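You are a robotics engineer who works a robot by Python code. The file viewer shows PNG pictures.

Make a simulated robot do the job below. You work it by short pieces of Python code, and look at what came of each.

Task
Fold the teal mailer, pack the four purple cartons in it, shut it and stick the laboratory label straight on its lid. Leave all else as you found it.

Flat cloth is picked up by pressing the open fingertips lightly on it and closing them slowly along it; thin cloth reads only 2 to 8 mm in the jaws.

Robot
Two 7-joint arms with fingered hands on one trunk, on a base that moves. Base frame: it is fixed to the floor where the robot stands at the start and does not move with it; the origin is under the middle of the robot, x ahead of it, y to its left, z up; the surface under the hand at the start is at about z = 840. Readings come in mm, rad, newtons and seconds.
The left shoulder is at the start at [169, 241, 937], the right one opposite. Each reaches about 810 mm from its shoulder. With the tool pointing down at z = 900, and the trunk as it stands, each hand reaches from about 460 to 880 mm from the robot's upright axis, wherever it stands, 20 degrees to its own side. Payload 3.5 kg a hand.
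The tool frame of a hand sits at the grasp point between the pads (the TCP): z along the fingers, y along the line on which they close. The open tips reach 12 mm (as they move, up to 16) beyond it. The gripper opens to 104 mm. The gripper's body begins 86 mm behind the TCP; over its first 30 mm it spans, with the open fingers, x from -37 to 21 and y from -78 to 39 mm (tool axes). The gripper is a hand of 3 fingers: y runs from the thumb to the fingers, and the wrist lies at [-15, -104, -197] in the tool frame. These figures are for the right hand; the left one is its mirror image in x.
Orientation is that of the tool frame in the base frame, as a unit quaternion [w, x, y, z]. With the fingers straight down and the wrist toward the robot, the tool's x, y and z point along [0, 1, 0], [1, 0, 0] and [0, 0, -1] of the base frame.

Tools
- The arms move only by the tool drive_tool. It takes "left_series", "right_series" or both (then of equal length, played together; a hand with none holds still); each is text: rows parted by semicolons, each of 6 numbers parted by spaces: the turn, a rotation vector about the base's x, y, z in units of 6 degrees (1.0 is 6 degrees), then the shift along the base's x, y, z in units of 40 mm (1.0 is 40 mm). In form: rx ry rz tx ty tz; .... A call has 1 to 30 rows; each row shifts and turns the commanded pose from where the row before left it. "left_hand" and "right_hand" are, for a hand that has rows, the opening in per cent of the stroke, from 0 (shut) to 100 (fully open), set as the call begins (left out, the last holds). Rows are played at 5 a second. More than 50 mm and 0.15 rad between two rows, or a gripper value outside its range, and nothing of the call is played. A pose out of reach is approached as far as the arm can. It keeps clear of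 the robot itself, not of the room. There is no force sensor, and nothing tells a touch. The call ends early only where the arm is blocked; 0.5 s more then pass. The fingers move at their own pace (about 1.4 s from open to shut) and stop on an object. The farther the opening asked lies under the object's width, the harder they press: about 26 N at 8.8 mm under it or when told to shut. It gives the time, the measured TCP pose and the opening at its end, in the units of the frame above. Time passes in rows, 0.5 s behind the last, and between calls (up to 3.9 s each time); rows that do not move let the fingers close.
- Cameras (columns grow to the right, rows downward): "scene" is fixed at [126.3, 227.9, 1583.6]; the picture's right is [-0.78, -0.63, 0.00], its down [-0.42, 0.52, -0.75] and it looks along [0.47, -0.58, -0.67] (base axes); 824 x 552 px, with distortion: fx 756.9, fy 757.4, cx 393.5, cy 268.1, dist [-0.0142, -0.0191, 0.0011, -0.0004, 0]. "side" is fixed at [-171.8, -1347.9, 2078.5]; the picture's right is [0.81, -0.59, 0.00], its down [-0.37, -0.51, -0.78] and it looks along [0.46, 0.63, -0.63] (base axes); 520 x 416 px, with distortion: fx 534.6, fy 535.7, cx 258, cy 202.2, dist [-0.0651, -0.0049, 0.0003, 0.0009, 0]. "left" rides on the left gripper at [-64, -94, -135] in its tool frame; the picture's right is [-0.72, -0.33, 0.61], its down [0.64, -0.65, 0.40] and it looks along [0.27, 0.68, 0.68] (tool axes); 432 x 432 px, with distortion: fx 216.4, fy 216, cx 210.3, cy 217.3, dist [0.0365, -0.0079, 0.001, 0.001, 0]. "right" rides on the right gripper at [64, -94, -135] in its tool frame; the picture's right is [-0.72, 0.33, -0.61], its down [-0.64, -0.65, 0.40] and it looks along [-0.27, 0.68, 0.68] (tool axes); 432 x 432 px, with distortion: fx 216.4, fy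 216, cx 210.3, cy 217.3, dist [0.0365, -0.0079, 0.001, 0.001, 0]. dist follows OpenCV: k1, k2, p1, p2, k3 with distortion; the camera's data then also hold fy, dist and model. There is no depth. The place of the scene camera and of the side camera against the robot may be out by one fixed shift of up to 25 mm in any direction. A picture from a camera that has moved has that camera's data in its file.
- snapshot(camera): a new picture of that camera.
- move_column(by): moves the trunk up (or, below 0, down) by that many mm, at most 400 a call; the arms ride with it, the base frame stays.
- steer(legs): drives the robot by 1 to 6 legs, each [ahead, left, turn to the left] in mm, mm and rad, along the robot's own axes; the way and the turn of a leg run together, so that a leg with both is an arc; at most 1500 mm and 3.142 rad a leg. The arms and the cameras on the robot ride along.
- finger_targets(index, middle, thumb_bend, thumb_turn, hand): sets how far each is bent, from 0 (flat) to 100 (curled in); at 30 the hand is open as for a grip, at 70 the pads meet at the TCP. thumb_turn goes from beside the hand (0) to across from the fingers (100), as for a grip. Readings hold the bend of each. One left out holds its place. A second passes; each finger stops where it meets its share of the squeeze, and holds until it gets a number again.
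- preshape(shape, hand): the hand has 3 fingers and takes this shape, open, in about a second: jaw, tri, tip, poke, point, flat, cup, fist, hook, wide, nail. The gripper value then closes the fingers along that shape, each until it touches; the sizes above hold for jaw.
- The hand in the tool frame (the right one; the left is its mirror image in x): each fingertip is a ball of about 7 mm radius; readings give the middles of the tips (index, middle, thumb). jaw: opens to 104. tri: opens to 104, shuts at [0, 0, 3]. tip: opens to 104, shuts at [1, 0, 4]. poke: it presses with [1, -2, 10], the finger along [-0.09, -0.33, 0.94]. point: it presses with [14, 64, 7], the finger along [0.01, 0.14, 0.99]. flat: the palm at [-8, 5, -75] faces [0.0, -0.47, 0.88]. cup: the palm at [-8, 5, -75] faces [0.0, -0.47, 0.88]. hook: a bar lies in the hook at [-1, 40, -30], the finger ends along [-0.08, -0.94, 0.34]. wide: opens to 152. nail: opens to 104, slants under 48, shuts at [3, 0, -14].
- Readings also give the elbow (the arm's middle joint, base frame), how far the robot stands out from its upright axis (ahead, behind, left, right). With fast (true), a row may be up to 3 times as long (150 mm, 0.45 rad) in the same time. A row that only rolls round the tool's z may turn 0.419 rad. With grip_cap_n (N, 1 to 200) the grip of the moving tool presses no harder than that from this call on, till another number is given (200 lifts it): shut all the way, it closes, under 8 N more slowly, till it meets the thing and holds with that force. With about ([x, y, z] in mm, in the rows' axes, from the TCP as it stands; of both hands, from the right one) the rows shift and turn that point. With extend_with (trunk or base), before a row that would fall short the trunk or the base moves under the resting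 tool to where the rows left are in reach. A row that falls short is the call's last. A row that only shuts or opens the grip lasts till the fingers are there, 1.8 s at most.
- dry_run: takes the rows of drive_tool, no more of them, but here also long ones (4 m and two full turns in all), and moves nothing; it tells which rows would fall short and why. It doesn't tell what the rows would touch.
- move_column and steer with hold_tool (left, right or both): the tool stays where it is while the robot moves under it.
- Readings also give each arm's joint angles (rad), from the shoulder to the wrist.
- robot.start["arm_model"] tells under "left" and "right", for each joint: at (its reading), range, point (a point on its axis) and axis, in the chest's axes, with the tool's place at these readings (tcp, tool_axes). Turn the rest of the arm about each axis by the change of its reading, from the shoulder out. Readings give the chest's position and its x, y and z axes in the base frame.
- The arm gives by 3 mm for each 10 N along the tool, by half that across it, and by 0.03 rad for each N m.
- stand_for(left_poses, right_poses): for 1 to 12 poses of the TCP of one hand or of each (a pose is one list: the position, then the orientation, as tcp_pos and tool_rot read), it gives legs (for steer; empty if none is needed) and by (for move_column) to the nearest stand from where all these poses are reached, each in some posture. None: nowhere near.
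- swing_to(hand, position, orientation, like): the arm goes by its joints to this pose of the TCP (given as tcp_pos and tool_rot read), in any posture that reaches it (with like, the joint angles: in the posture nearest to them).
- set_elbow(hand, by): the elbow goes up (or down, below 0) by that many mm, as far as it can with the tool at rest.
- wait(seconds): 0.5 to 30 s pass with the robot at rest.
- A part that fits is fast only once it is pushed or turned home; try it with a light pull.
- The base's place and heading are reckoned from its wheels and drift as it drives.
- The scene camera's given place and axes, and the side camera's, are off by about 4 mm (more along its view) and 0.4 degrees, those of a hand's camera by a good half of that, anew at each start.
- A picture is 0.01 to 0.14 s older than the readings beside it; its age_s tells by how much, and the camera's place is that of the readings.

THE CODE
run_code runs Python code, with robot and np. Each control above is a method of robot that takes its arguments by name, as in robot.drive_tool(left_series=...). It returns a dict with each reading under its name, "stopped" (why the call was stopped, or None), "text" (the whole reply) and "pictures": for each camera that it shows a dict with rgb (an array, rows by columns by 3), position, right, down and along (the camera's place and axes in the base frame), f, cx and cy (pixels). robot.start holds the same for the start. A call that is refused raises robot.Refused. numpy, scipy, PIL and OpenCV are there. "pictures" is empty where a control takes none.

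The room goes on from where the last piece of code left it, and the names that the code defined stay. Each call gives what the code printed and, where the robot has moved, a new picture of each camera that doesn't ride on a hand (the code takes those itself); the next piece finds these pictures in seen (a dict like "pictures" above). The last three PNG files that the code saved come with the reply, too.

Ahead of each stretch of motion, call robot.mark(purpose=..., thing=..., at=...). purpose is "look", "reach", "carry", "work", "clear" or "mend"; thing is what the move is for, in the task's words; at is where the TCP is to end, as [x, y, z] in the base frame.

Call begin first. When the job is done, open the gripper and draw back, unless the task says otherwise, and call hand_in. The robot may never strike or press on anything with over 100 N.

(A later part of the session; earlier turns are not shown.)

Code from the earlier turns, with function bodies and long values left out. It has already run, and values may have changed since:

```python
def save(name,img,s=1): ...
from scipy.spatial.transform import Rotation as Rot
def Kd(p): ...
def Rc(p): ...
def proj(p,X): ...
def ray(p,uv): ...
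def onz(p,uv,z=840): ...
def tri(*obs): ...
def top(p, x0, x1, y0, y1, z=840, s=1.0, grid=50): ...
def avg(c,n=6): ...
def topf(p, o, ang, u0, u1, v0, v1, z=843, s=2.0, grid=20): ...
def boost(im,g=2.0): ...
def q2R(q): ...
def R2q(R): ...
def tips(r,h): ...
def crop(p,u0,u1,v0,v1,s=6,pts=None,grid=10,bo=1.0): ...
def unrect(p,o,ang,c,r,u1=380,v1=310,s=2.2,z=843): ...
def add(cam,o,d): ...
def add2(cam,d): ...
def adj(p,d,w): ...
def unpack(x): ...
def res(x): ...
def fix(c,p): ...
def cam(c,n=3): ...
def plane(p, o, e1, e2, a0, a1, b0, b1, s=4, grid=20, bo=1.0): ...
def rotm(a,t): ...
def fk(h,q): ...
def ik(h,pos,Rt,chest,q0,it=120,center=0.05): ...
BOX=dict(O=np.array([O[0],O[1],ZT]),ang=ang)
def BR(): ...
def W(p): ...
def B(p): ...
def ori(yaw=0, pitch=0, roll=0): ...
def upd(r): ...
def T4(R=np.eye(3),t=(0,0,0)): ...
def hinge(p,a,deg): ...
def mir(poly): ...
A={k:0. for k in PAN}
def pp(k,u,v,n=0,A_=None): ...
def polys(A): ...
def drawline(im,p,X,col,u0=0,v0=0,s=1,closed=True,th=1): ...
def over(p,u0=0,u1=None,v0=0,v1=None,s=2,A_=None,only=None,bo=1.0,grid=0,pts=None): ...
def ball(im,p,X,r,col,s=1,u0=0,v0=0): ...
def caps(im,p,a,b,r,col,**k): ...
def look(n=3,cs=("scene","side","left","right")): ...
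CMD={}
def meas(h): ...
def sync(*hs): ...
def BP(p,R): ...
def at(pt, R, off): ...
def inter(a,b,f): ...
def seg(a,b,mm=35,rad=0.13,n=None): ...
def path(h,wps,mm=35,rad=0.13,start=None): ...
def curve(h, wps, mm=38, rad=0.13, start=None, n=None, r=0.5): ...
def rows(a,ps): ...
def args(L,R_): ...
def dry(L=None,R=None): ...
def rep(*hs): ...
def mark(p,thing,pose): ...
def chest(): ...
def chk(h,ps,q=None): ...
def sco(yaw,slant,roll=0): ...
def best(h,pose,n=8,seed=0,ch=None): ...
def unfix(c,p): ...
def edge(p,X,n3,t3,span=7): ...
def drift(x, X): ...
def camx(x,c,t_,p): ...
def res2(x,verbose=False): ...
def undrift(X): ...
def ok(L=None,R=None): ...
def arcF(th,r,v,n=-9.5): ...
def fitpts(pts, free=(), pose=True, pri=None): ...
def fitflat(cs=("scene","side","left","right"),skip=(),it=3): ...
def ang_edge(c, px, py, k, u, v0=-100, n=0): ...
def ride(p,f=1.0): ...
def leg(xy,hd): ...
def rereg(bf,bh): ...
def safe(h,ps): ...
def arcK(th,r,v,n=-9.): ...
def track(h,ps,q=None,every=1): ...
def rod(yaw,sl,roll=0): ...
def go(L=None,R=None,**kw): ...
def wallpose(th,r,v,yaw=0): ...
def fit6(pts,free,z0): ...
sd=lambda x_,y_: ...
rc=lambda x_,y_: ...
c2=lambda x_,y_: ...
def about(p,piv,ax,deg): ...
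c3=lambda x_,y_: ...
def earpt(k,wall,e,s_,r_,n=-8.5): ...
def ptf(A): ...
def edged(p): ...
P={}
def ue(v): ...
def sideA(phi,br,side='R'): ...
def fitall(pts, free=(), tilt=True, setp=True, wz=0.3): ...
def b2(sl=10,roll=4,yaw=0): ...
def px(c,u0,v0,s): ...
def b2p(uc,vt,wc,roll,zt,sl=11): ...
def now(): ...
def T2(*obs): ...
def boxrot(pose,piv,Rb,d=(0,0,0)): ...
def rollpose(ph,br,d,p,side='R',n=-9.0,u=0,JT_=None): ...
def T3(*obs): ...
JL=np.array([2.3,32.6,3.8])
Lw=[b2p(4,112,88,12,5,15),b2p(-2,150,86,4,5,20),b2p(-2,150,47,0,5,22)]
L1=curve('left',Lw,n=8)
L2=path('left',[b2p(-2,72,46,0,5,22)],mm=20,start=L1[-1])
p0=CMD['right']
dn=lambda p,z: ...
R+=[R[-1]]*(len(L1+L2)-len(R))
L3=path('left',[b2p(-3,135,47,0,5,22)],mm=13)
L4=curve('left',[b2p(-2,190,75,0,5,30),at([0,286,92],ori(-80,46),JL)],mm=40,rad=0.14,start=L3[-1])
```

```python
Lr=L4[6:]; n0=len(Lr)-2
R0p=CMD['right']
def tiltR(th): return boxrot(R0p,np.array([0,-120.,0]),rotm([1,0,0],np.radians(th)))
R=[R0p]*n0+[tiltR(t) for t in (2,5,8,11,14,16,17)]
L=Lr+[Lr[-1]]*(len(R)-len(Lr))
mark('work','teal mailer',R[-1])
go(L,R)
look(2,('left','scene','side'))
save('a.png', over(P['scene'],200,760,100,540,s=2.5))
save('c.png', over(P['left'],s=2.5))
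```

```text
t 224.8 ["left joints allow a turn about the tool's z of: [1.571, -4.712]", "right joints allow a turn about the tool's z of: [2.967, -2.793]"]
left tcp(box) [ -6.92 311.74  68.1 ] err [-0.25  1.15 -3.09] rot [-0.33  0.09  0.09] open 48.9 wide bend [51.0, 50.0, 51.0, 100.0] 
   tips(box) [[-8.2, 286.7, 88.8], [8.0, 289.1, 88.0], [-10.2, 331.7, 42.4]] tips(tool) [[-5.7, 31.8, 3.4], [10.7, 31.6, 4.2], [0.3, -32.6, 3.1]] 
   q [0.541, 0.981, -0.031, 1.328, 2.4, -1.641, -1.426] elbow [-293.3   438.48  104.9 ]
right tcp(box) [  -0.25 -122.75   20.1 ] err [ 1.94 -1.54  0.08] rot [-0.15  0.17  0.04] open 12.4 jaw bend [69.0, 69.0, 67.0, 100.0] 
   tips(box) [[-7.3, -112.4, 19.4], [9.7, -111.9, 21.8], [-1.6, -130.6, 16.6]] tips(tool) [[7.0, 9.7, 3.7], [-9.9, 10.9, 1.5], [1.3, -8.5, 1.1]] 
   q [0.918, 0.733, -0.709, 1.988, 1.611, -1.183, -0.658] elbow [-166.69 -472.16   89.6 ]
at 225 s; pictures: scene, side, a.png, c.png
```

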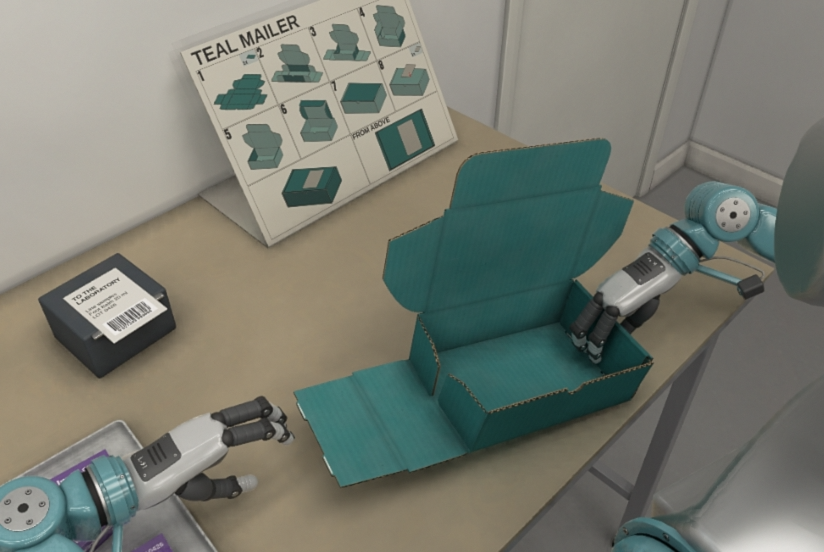

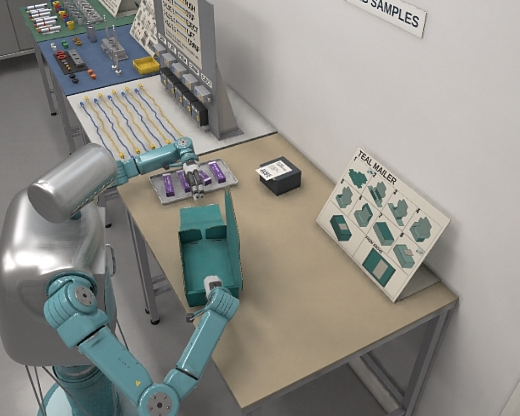

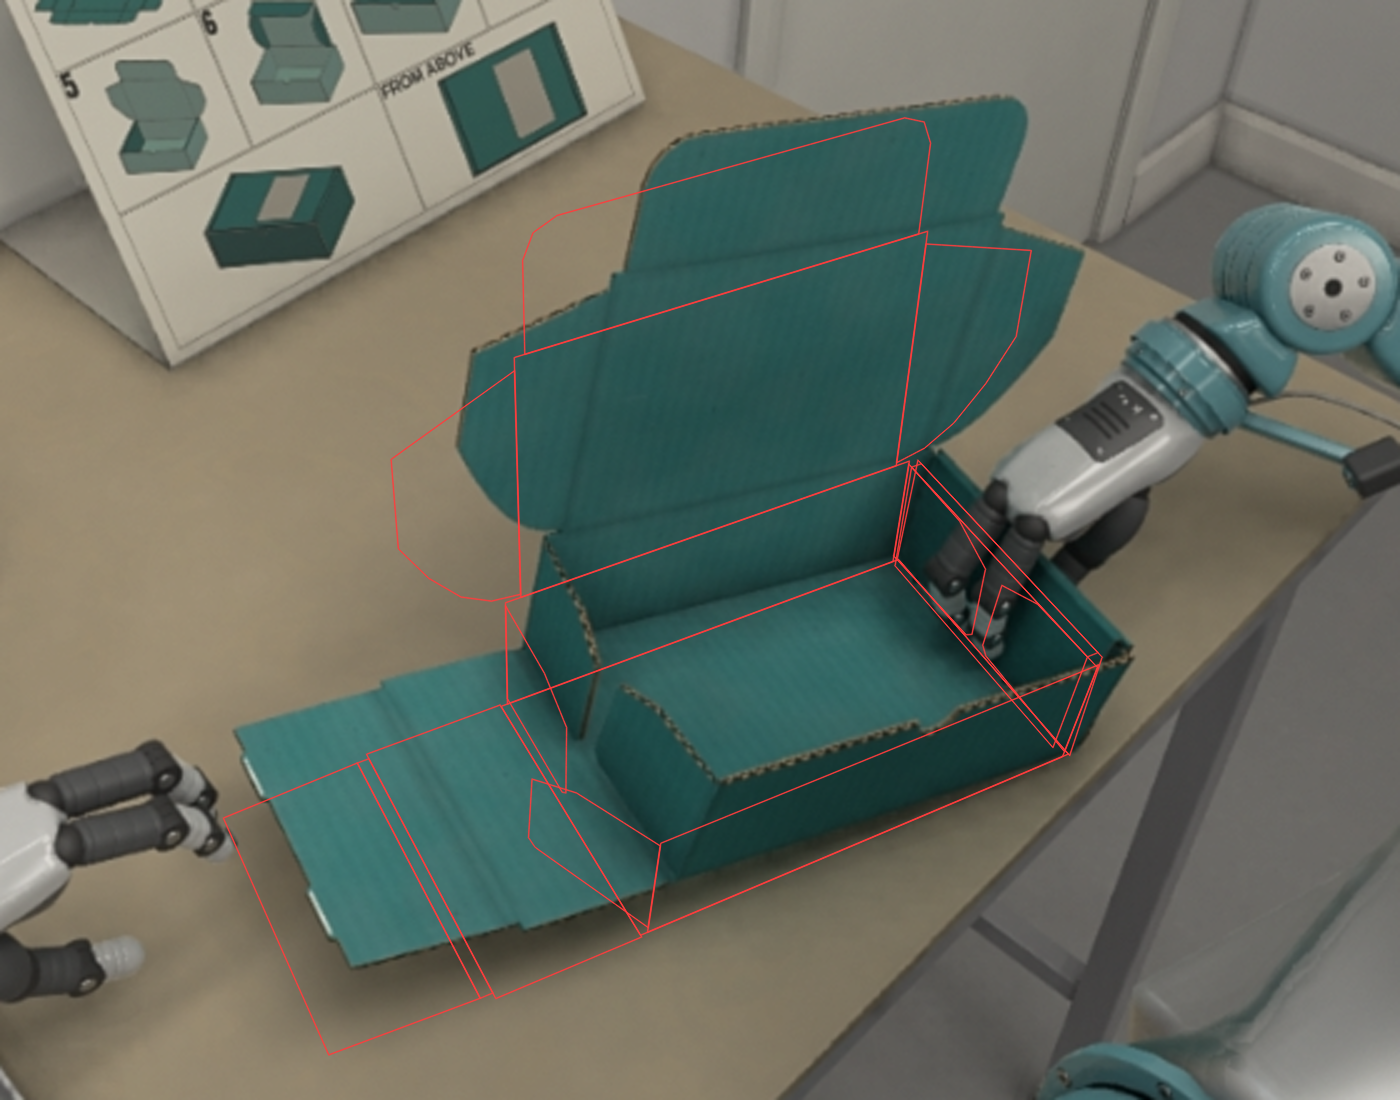

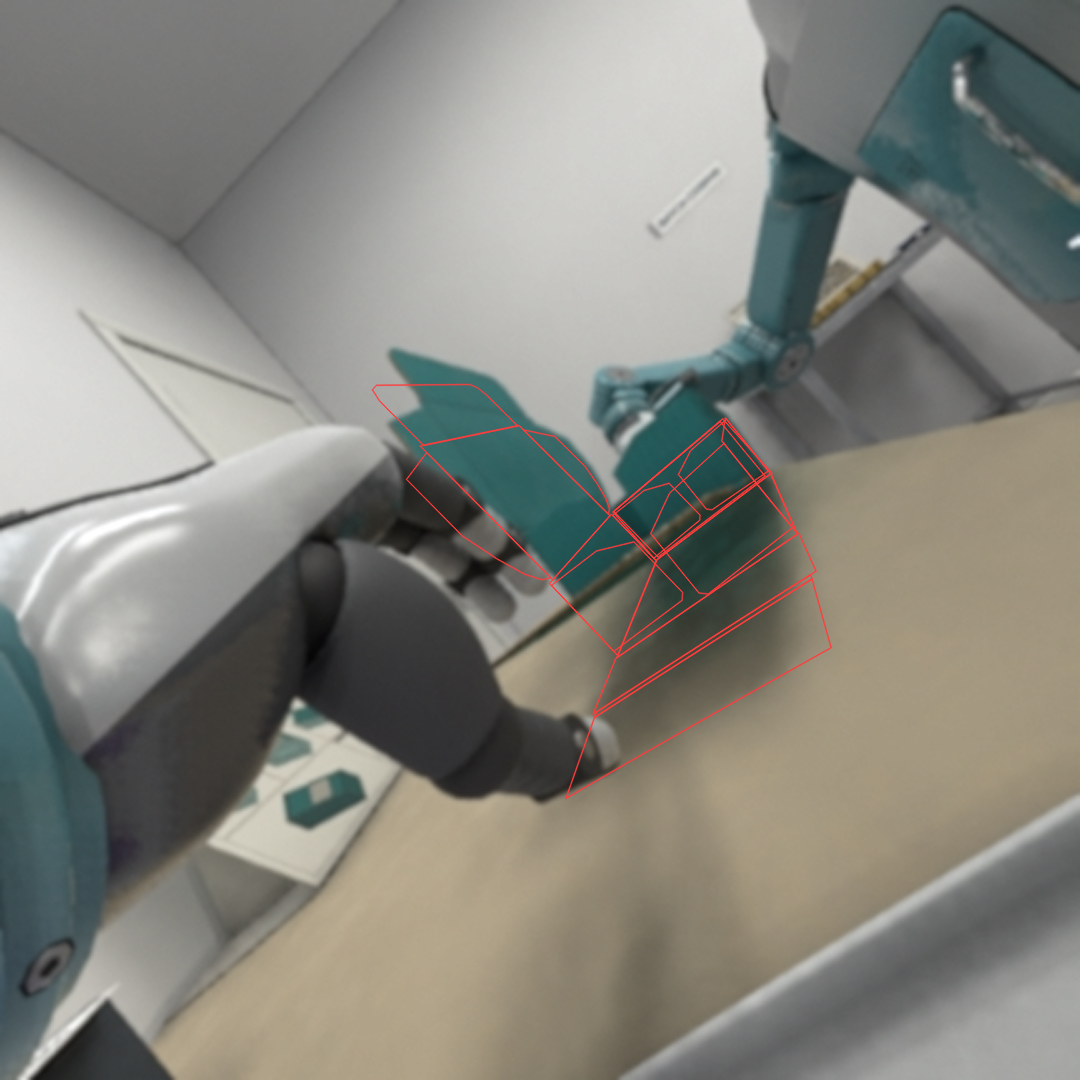

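```python
look(3,('left','scene','side','right'))
save('a.png', crop(P['scene'],260,680,260,500,s=3.5,grid=20))
save('b.png', crop(P['side'],160,260,190,320,s=8,grid=10))
save('c.png', crop(P['left'],170,340,150,290,s=6,grid=10,bo=1.5))
```

```text
at 225 s; pictures: a.png, b.png, c.png
```

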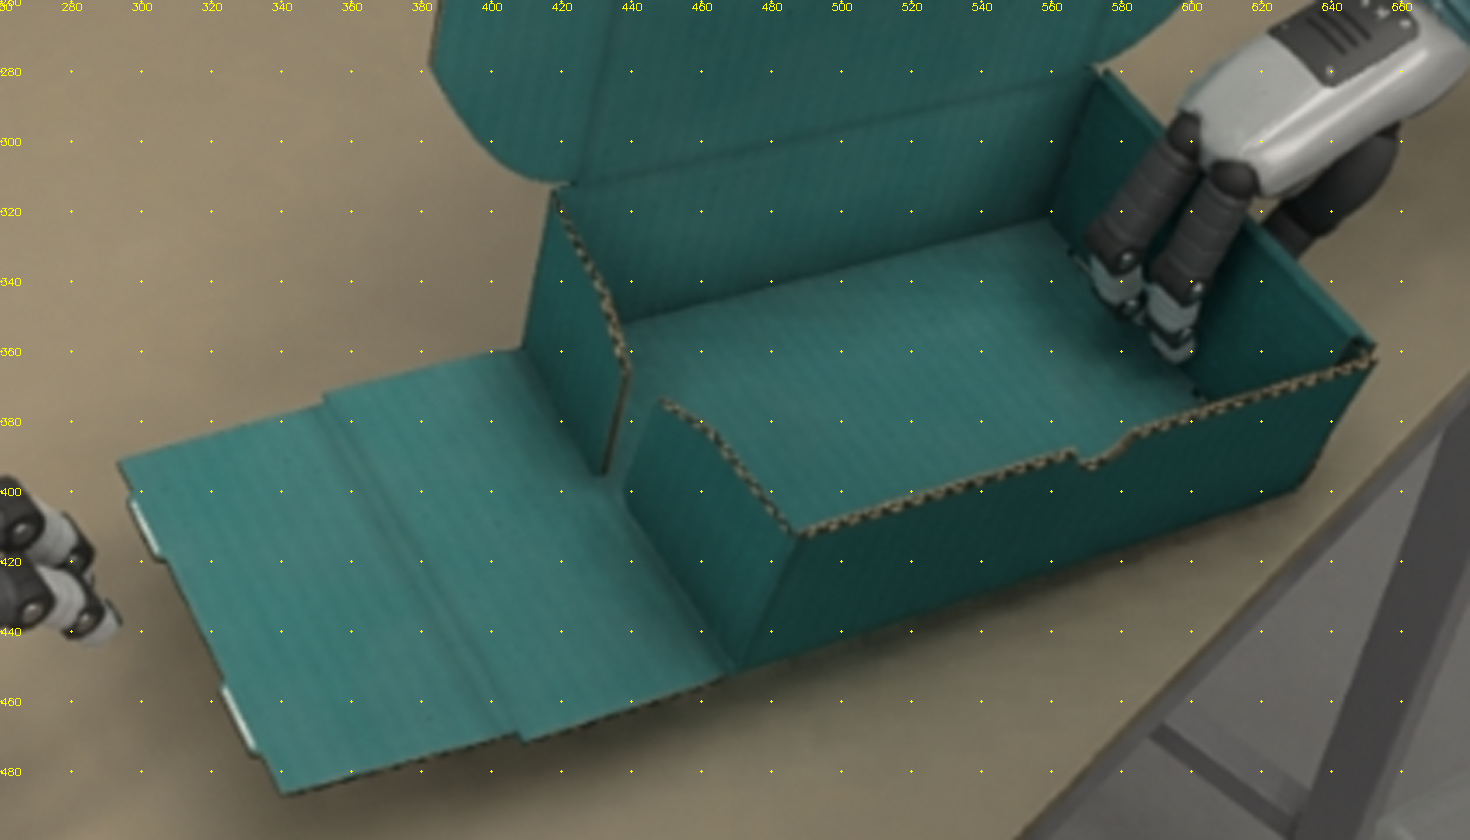

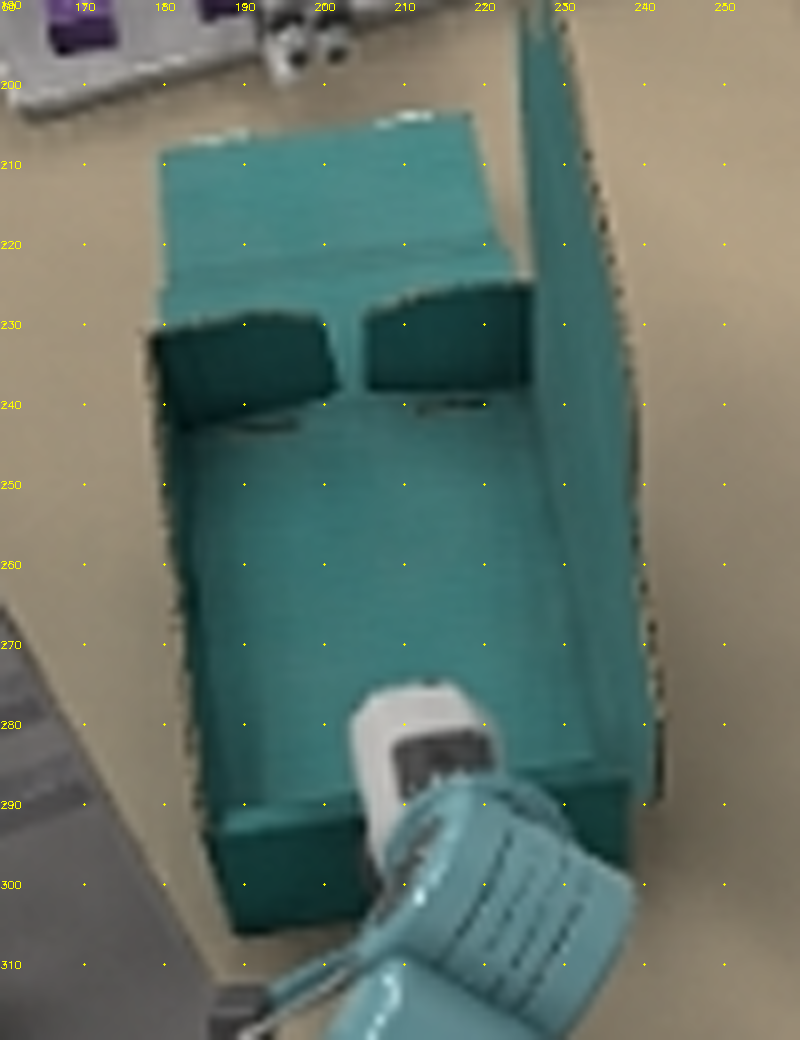

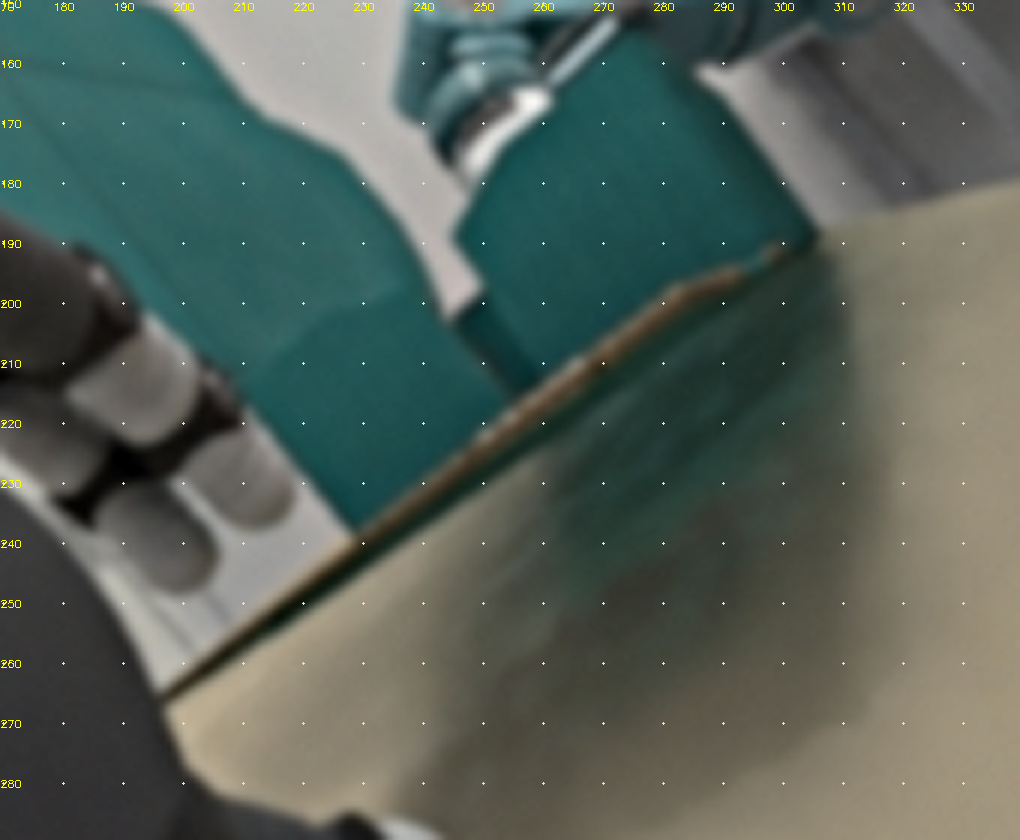

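```python
print(T3(('scene',340.5,486),('side',179.3,208.3),('left',283,197.5)))
print(T3(('scene',293.5,391.5),('side',218,203.7)))
pts=[('scene','IL',-67,264,1.5,340.5,486),('side','IL',-67,264,1.5,179.3,208.3),('left','IL',-67,264,0,283,197.5),('scene','IL',67,264,1.5,293.5,391.5),('side','IL',67,264,1.5,218,203.7),
('scene','OL',-73,189,1.5,409,471),('scene','OL',73,189,1.5,352,372),('scene','base',-72,117.5,1.5,468,452),('scene','base',72,117.5,1.5,409,359),('scene','F',-143,114,0,488,412),('scene','F',-143,-114,0,651,362.5),('scene','K',143,114,0,418,313),('scene','OR',-73,-117.5,-1.5,631,399),('side','OR',-73,-117.5,-1.5,189,306),('side','F',-143,114,0,178,231.5),('side','K',143,114,0,225.5,224.5),('left','base',-72,117.5,-1.5,306,189),
('scene','FL',-126,182,0,449,374.5),('scene','KL',126,182,0,438.5,366),('scene','KL',78,181,0,432,394)]
A.update(FL=88,KL=88)
z=fitall(pts,free=('F','K','OL','FL','KL'),tilt=True,setp=False,wz=0.01)
```

```text
(array([-71.4, 252.1,  68.7]), ([1.3783376159278715, 0.9736669092611986, 1.939479259857704],))
(array([ 59.8, 254.1,  69.3]), ([0.3270055080672702, 0.3270055080670383],))
d [-1.6 -6.5 19.9] yaw/pitch/roll [ 0.9 -0.8  9.7] {'F': 85.6, 'K': 87.1, 'OL': 0.7, 'FL': 86.7, 'KL': 84.0}
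res [('leIL', [5.0, -0.9]), ('scbase', [-2.1, 0.2]), ('siOR', [-0.3, 1.6]), ('lebase', [-2.9, 2.7])]
at 225 s; pictures: none, as the robot has not moved
```

```python
R=[tiltR(t) for t in (18.5,20.5,22,22.5)]
L=curve('left',[at([-3,270,78],ori(-80,48),JL)],n=4)
go(L,R)
look(2,('left','scene','side'))
save('a.png', crop(P['scene'],260,680,260,500,s=3.5,grid=20))
save('b.png', crop(P['side'],160,260,190,320,s=8,grid=10))
save('c.png', crop(P['left'],170,340,150,290,s=6,grid=10,bo=1.5))
```

```text
t 226.1 ["left joints allow a turn about the tool's z of: [1.571, -1.396]", "right joints allow a turn about the tool's z of: [1.92, -2.793]"]
left tcp(box) [ -9.7  295.51  55.2 ] err [-0.15  1.65 -1.12] rot [0.21 0.02 0.2 ] open 48.9 wide bend [51.0, 50.0, 51.0, 100.0] 
   tips(box) [[-11.1, 271.0, 76.5], [5.1, 273.5, 75.8], [-12.9, 314.9, 29.0]] tips(tool) [[-5.7, 31.8, 3.4], [10.7, 31.6, 4.2], [0.3, -32.6, 3.1]] 
   q [0.485, 0.955, -0.037, 1.365, 2.412, -1.595, -1.463] elbow [-304.53  437.48   97.8 ]
right tcp(box) [  -2.93 -123.63   17.6 ] err [-0.75 -0.52 -2.22] rot [-0.33 -0.16  0.13] open 11.9 jaw bend [68.0, 70.0, 67.0, 100.0] 
   tips(box) [[-7.0, -111.8, 18.7], [7.5, -113.9, 20.5], [-4.2, -131.1, 13.4]] tips(tool) [[4.0, 11.4, 3.5], [-10.5, 10.1, 1.0], [1.3, -8.5, 1.1]] 
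   q [0.84, 0.749, -0.656, 1.97, 1.686, -1.126, -0.764] elbow [-182.36 -479.28   81.1 ]
at 226 s; pictures: scene, side, a.png, b.png, c.png
```

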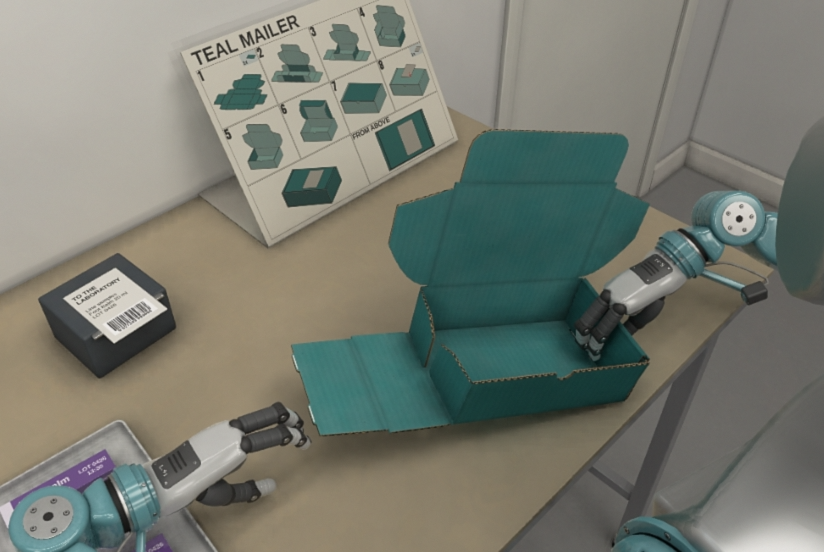

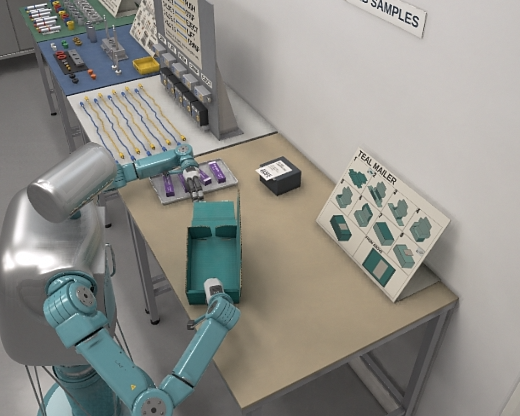

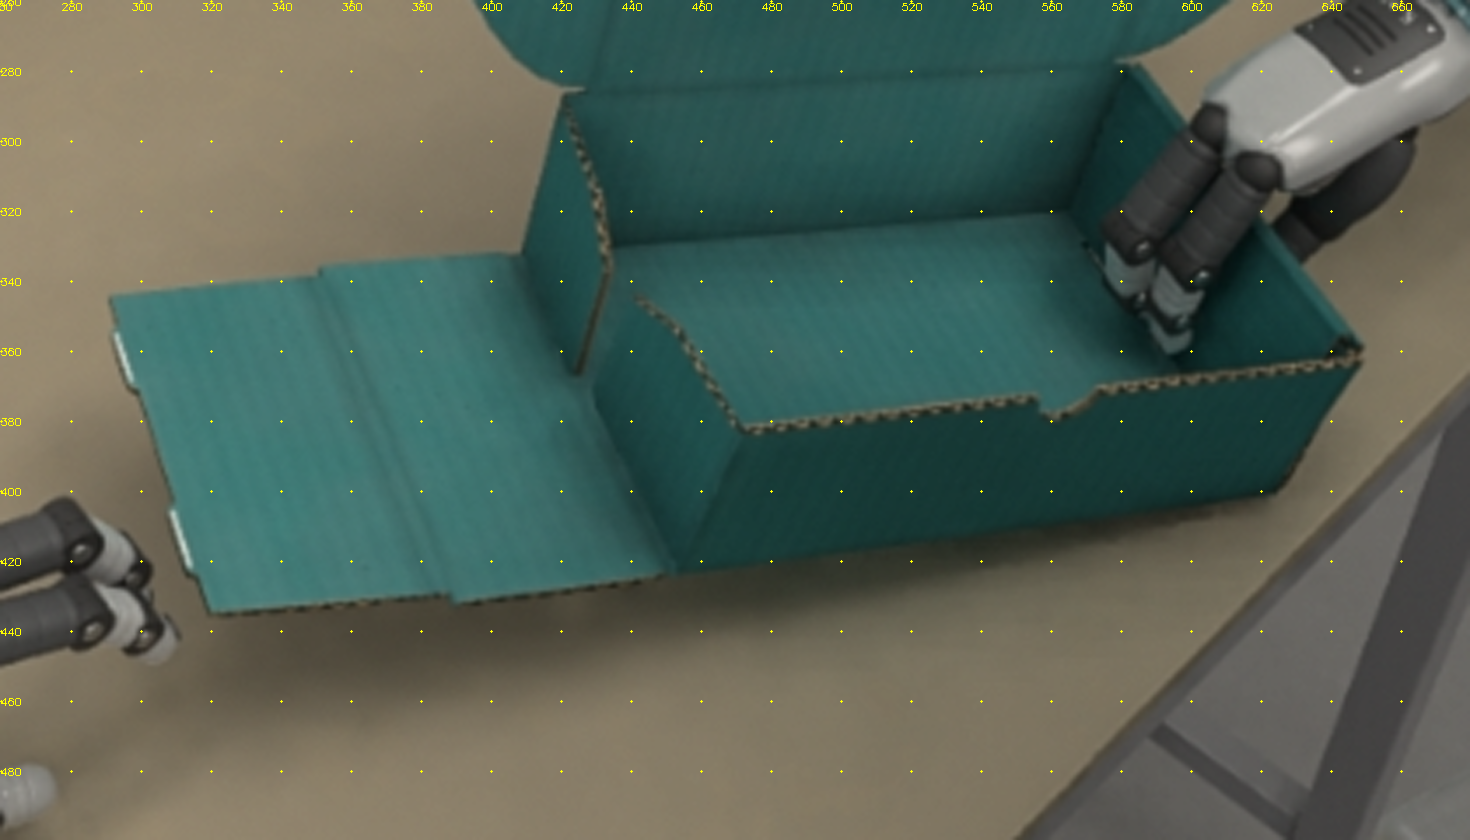

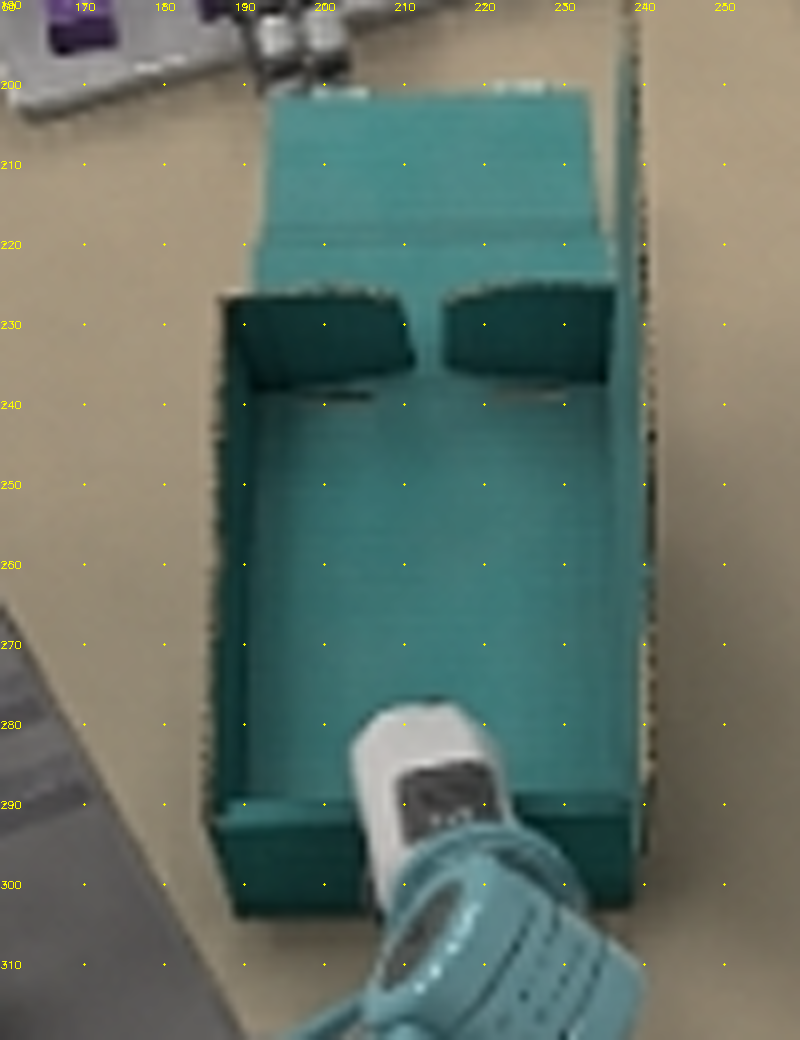

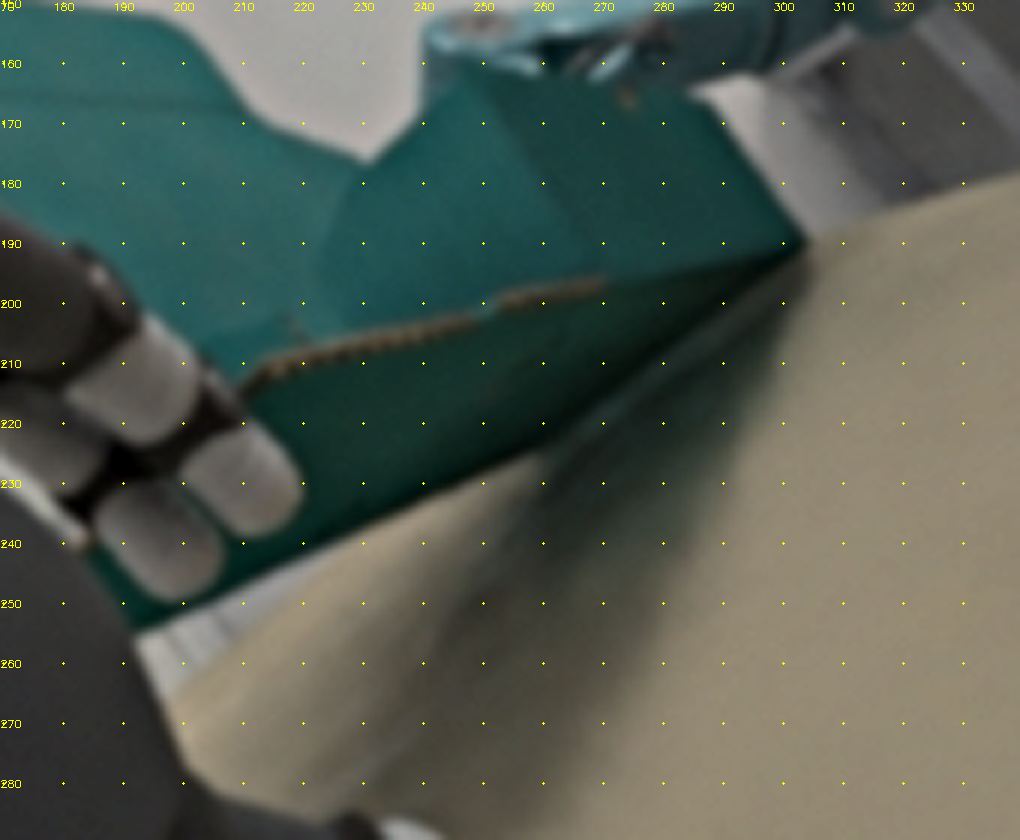

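```python
pts=[('scene','IL',-67,264,1.5,320,434),('side','IL',-67,264,1.5,193,201.5),('left','IL',-67,264,0,213.5,210),('scene','IL',67,264,1.5,291,344),('side','IL',67,264,1.5,233,201),
('scene','OL',-73,189,1.5,389,431.5),('scene','OL',73,189,1.5,351,336),('scene','base',-72,117.5,1.5,452,423.5),('scene','base',72,117.5,1.5,409,332),('scene','F',-143,114,0,472,382.5),('scene','F',-143,-114,0,647,362),('scene','K',143,114,0,421,286),('scene','OR',-73,-117.5,-1.5,625,400),('side','OR',-73,-117.5,-1.5,189,304),('side','OR',73,-117.5,-1.5,238.5,302.5),('side','F',-143,114,0,187.3,227),('side','K',143,114,0,236,225),('left','OR',-73,-117.5,-1.5,304,190),
('scene','FL',-126,182,0,442,344.5),('scene','KL',126,182,0,433.5,336),('scene','KL',78,181,0,425,366.5)]
z=fitall(pts,free=('F','K','OL','FL','KL'),tilt=True,setp=False,wz=0.01)
Rb=Rot.from_euler("ZYX",z[3:6],degrees=True).as_matrix()
for p_ in([-72,-119,0],[72,-119,0],[0,-119,0],[-67,264,1.5],[0,264,1.5],[67,264,1.5]): print(p_,(Rb@p_+z[:3]).round(1))
print(T3(('scene',320,434),('side',193,201.5),('left',213.5,210)))
```

```text
d [15.  -9.7 26.1] yaw/pitch/roll [-6.6  0.4 12.6] {'F': 85.6, 'K': 87.2, 'OL': 1.1, 'FL': 87.5, 'KL': 84.7}
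res [('leIL', [4.0, -0.7]), ('scbase', [-2.0, -0.6]), ('scbase', [-2.6, 0.0])]
[-72, -119, 0] [ -70.  -116.8    0.7]
[72, -119, 0] [  73.  -133.3   -0.4]
[0, -119, 0] [   1.5 -125.1    0.2]
[-67, 264, 1.5] [-21.6 253.5  85.7]
[0, 264, 1.5] [ 45.  245.8  85.2]
[67, 264, 1.5] [111.5 238.1  84.7]
(array([-21.4, 253.4,  90.9]), ([1.4014022003155313, 2.526643079264172, 2.978750028708442],))
at 226 s; pictures: none, as the robot has not moved
```

```python
Rback=[tiltR(t) for t in (22.5,22.5,22.5,22.5,21,18,14,10,6,3,1,0)]
BOX['O']=W([15.2,-6.9,0]); BOX['ang']+=np.radians(-6.6)
Lw=[at([-12,272,70],ori(-75,48),JL),at([-12,254,68],ori(-75,48),JL),at([-12,238,80],ori(-76,49),JL),at([-12,218,89],ori(-77,49),JL)]
L=[inter(CMD['left'],Lw[0],.5),Lw[0]]+[inter(Lw[0],Lw[1],.5),Lw[1]]+[inter(Lw[1],Lw[2],t) for t in(.33,.67,1)]+[inter(Lw[2],Lw[3],t) for t in(.2,.4,.6,.8,1)]
track('left',L,every=4)
mark('work','left side wall of the teal mailer',L[-1])
go(L,Rback)
look(2,('left','scene','side'))
A.update(OL=42,BL=6,IL=6,F=85.6,K=87.2,FL=87,KL=85)
save('a.png', over(P['scene'],260,680,240,520,s=3.5,grid=20))
save('b.png', over(P['side'],160,260,190,320,s=8,grid=10))
save('c.png', over(P['left'],s=2.5))
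```

```text
0 0 0.00 mg0.33 [ 0.6   0.86 -0.03  1.27  2.31 -1.67 -1.43] el [-337.  389.   85.] wr [-84. 508. 107.]
4 0 0.00 mg0.32 [ 0.66  0.76 -0.02  1.27  2.21 -1.68 -1.39] el [-315.  372.   72.] wr [-61. 485. 103.]
8 0 0.00 mg0.35 [ 0.65  0.73 -0.01  1.34  2.2  -1.66 -1.33] el [-313.  366.   66.] wr [-56. 468. 112.]
11 0 0.00 mg0.37 [ 0.65  0.72 -0.01  1.39  2.2  -1.64 -1.3 ] el [-312.  364.   63.] wr [-54. 456. 118.]
t 229.0 ["left joints allow a turn about the tool's z of: [1.745, -1.396]", "right joints allow a turn about the tool's z of: [2.793, -2.967]"]
left tcp(box) [-19.95 242.38  64.2 ] err [-0.25  1.27 -2.69] rot [-0.35  0.25 -0.28] open 50.0 wide bend [51.0, 51.0, 51.0, 100.0] 
   tips(box) [[-20.3, 218.4, 86.1], [-4.2, 221.6, 85.4], [-24.0, 260.9, 37.5]] tips(tool) [[-5.7, 31.8, 3.4], [10.7, 31.6, 4.2], [0.3, -32.6, 3.1]] 
   q [0.661, 0.834, -0.175, 1.372, 2.342, -1.55, -1.389] elbow [-322.82  382.01   80.8 ]
right tcp(box) [  -4.3  -111.53   19.  ] err [ 0.52 -1.85 -0.5 ] rot [-0.05  0.47 -0.4 ] open 12.2 jaw bend [70.0, 71.0, 66.0, 100.0] 
   tips(box) [[-10.3, -103.9, 17.1], [5.7, -102.7, 19.6], [-3.9, -121.6, 16.7]] tips(tool) [[5.1, 8.2, 1.9], [-10.9, 7.7, -0.7], [0.7, -10.1, 2.3]] 
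   q [1.126, 0.625, -0.871, 1.979, 1.424, -1.403, -0.414] elbow [ -86.35 -447.95  116.9 ]
at 229 s; pictures: scene, side, a.png, b.png, c.png
```

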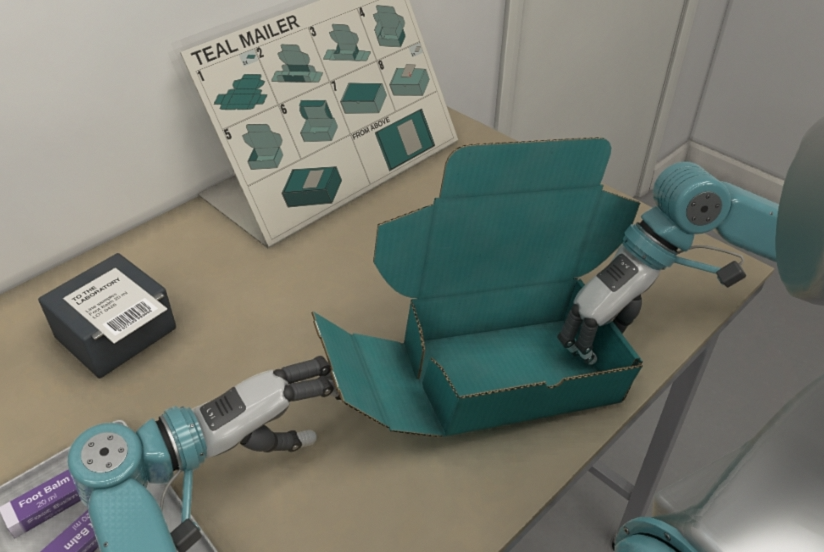

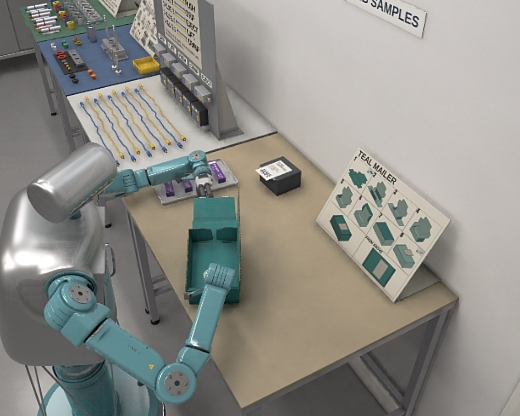

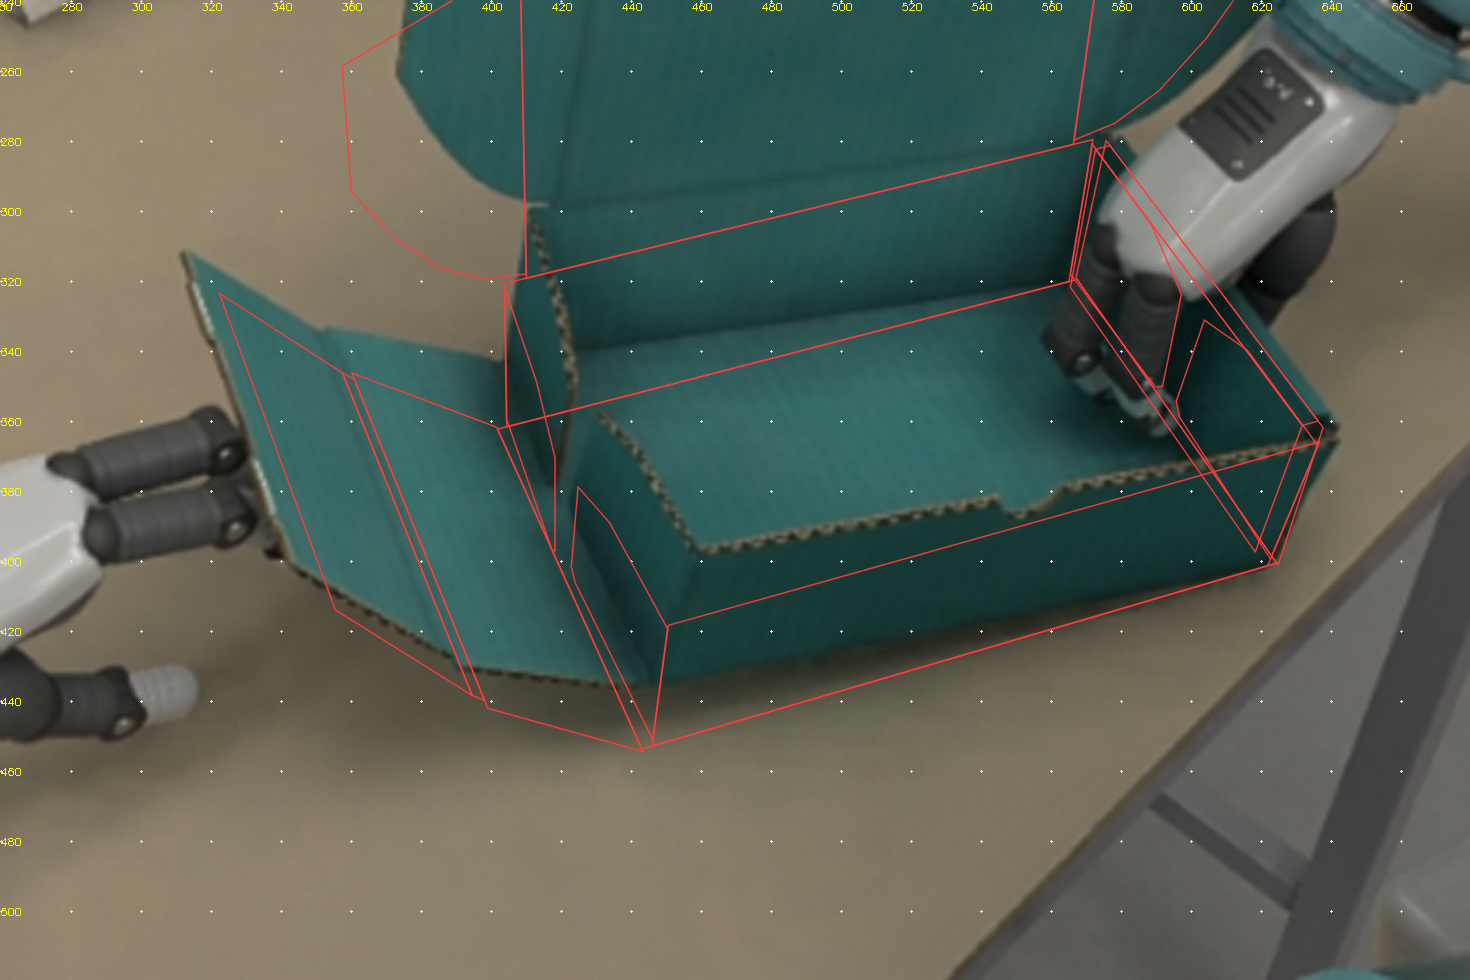

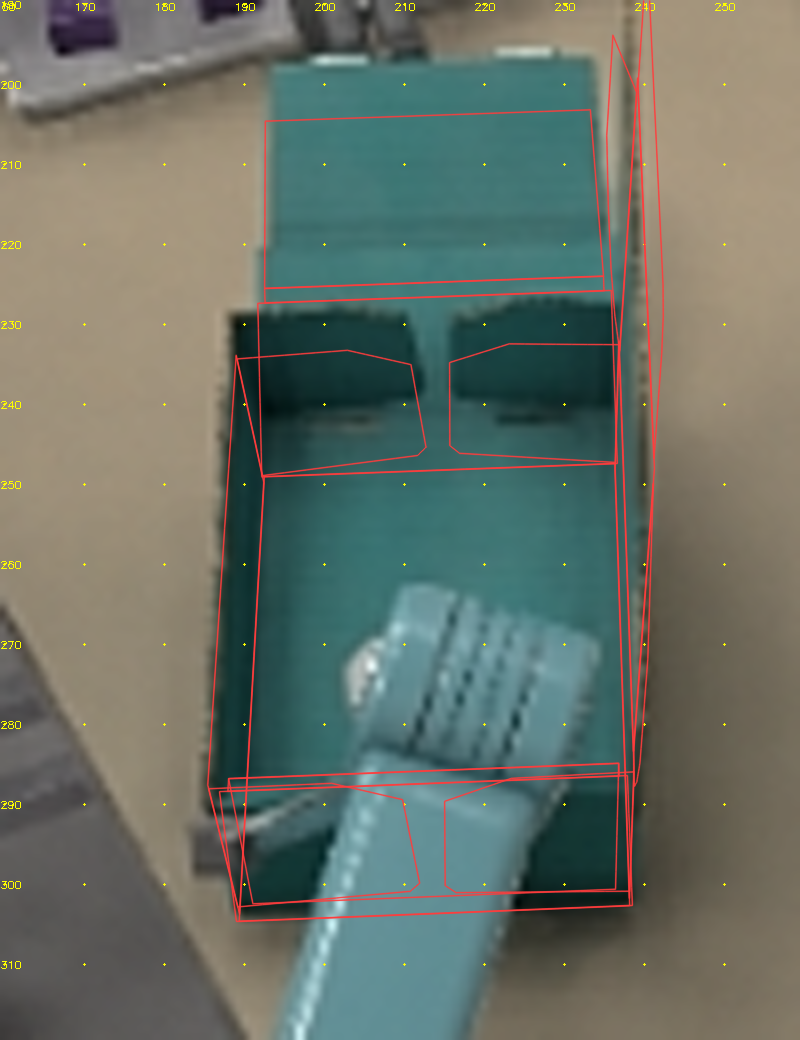

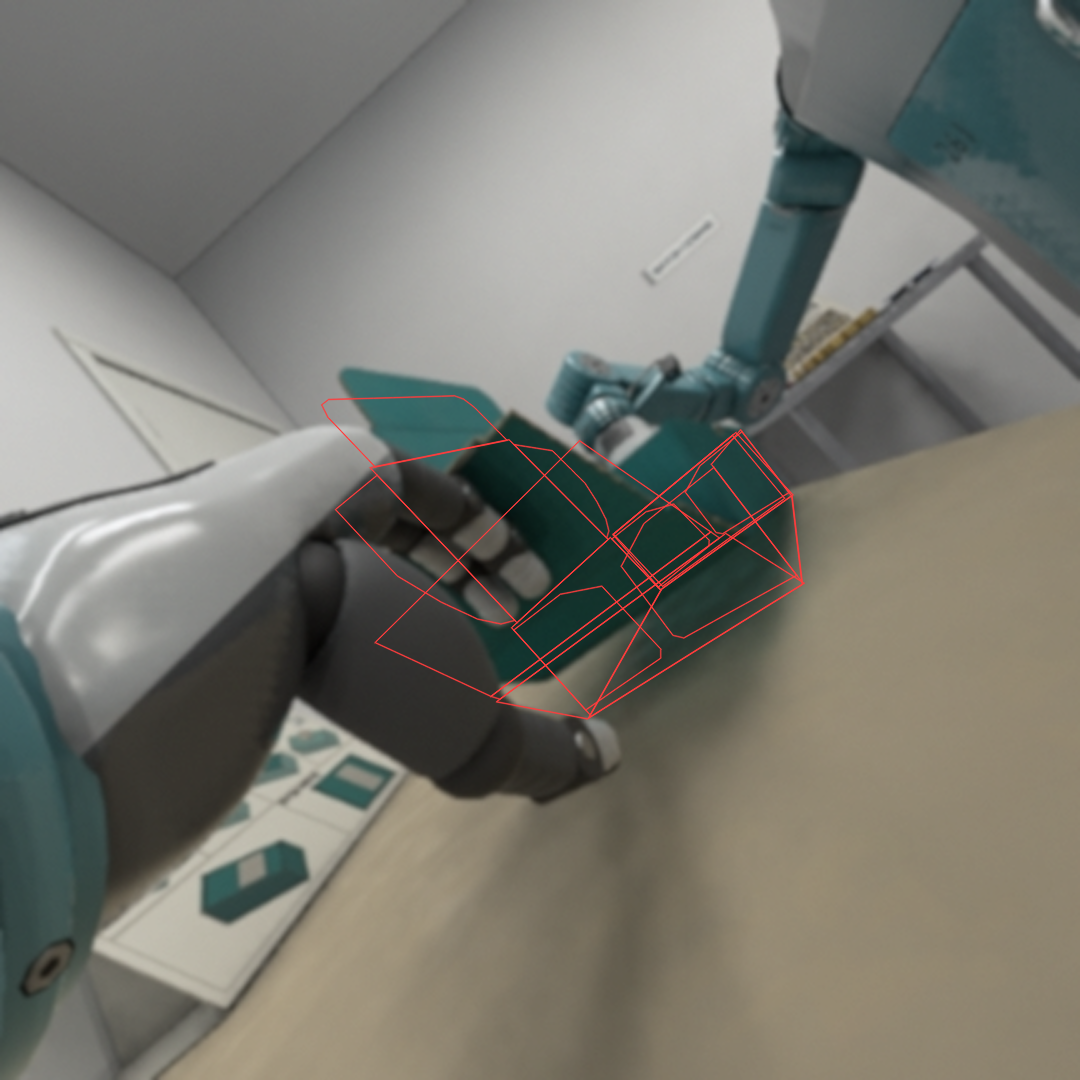

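```python
pts=[('scene','IL',-67,264,0,341.5,400),('side','IL',-67,264,1.5,193.3,197.3),('left','IL',-67,264,0,512/2.5-.5,412/2.5-.5),('scene','IL',67,264,0,312,311.5),('side','IL',67,264,1.5,233.5,196.5),
('scene','OL',-73,189,1.5,390,430.5),('scene','OL',73,189,1.5,352.5,333),('scene','base',-72,117.5,1.5,444,435.5),('scene','base',72,117.5,1.5,404,342.5),('scene','F',-143,114,0,458,396.5),('scene','F',-143,-114,0,640,364.5),('scene','K',143,114,0,411,299),('scene','OR',-73,-117.5,-1.5,624,401),('side','OR',-73,-117.5,-1.5,189,304),('side','OR',73,-117.5,-1.5,238,302.5),('side','F',-143,114,0,188.2,228.5),('side','K',143,114,0,236.5,227.5),('left','OR',-73,-117.5,-1.5,793/2.5-.5,495/2.5-.5),
('scene','FL',-126,182,0,431,358.5),('scene','KL',126,182,0,423,347),('scene','KL',78,181,0,418,377.5)]
z=fitall(pts,free=('F','K','OL','IL','FL','KL'),tilt=True,setp=False,wz=0.01)
Rb=Rot.from_euler("ZYX",z[3:6],degrees=True).as_matrix()
for p_ in([-72,-119,0],[72,-119,0],[0,-119,0],[0,119,0]): print(p_,(Rb@p_+z[:3]).round(1))
```

```text
d [ 0.6  1.4 15.9] yaw/pitch/roll [-0.9  0.5  7.6] {'F': 85.3, 'K': 86.2, 'OL': 23.3, 'IL': 15.8, 'FL': 87.1, 'KL': 84.5}
res [('leIL', [3.2, -0.5]), ('scOL', [-0.2, -1.7]), ('scbase', [-1.7, -1.2]), ('scbase', [-2.2, 0.7]), ('scF', [1.6, 0.1])]
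[-72, -119, 0] [ -73.3 -115.5    0.8]
[72, -119, 0] [  70.7 -117.6   -0.4]
[0, -119, 0] [  -1.3 -116.6    0.2]
[0, 119, 0] [  2.5 119.3  31.5]
at 229 s; pictures: none, as the robot has not moved
```

```python
BOX['O']=W([0.6,2.4,0]); BOX['ang']+=np.radians(-0.9)
JL=np.array([2.5,31.7,3.8])
def rollL(ph,br,d,p,yw=-90,u=0,dv=-1.3,dw=1.2):
    pt=pp('IL',u,195+d,-9,sideA(ph,br,'L'))+[0,dv,dw]; R=ori(yw,p); return at(pt,R,JL)
tabL=[(43,20,47,49,-77,-10),(50,20,47,48,-78,-8),(57,21,46,47,-79,-6),(64,22,46,46,-81,-4),(71,23,45,45,-83,-2),(78,24,45,44,-85,0),(85,26,44,42,-87,0)]
L=[rollL(*t_) for t_ in tabL]
def pitchR(th,dz=0): return boxrot(R0p,B(R0p[0])+[0,0,-3],rotm([1,0,0],np.radians(th)),(0,0,dz))
R=[pitchR(t) for t in(-2,-4,-6,-8,-9,-9,-9)]
track('left',L,every=3)
go(L,R)
look(2,('left','scene','side'))
A.update(OL=85,BL=13,IL=13)
save('a.png', over(P['scene'],260,680,240,520,s=3.5,grid=20))
save('b.png', over(P['side'],160,260,190,320,s=8,grid=10))
save('c.png', over(P['left'],s=2.5))
```

```text
0 0 0.00 mg0.44 [ 0.68  0.76 -0.12  1.41  2.26 -1.57 -1.31] el [-317.  364.   73.] wr [-52. 439. 123.]
3 0 0.00 mg0.43 [ 0.77  0.69 -0.14  1.5   2.16 -1.57 -1.17] el [-290.  352.   72.] wr [-29. 400. 160.]
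6 0 0.00 mg0.44 [ 0.89  0.64 -0.29  1.52  2.12 -1.57 -1.12] el [-261.  342.   82.] wr [  0. 350. 183.]
t 230.9 ["left joints allow a turn about the tool's z of: [1.92, -4.538]", "right joints allow a turn about the tool's z of: [2.967, -2.793]"]
left tcp(box) [ -3.63 142.19 103.8 ] err [ 0.23  2.03 -1.98] rot [ 0.18 -0.05 -0.11] open 50.2 wide bend [51.0, 50.0, 51.0, 100.0] 
   tips(box) [[-8.0, 116.0, 122.5], [8.8, 116.0, 123.4], [-4.4, 164.4, 79.8]] tips(tool) [[-5.7, 31.8, 3.4], [11.1, 33.0, 3.3], [0.3, -32.6, 3.1]] 
   q [0.929, 0.709, -0.391, 1.508, 2.199, -1.51, -1.169] elbow [-263.13  357.54   98.3 ]
right tcp(box) [  -3.02 -113.94   20.  ] err [ 0.63 -2.26  0.54] rot [-0.16  0.2  -0.27] open 11.4 jaw bend [70.0, 71.0, 67.0, 100.0] 
   tips(box) [[-9.1, -106.8, 17.0], [5.0, -105.0, 19.1], [-0.4, -124.2, 20.5]] tips(tool) [[5.1, 8.2, 1.9], [-9.1, 7.9, -0.6], [-1.3, -10.5, 1.1]] 
   q [1.223, 0.548, -0.951, 1.934, 1.381, -1.534, -0.328] elbow [ -64.72 -429.92  130.6 ]
at 231 s; pictures: scene, side, a.png, b.png, c.png
```

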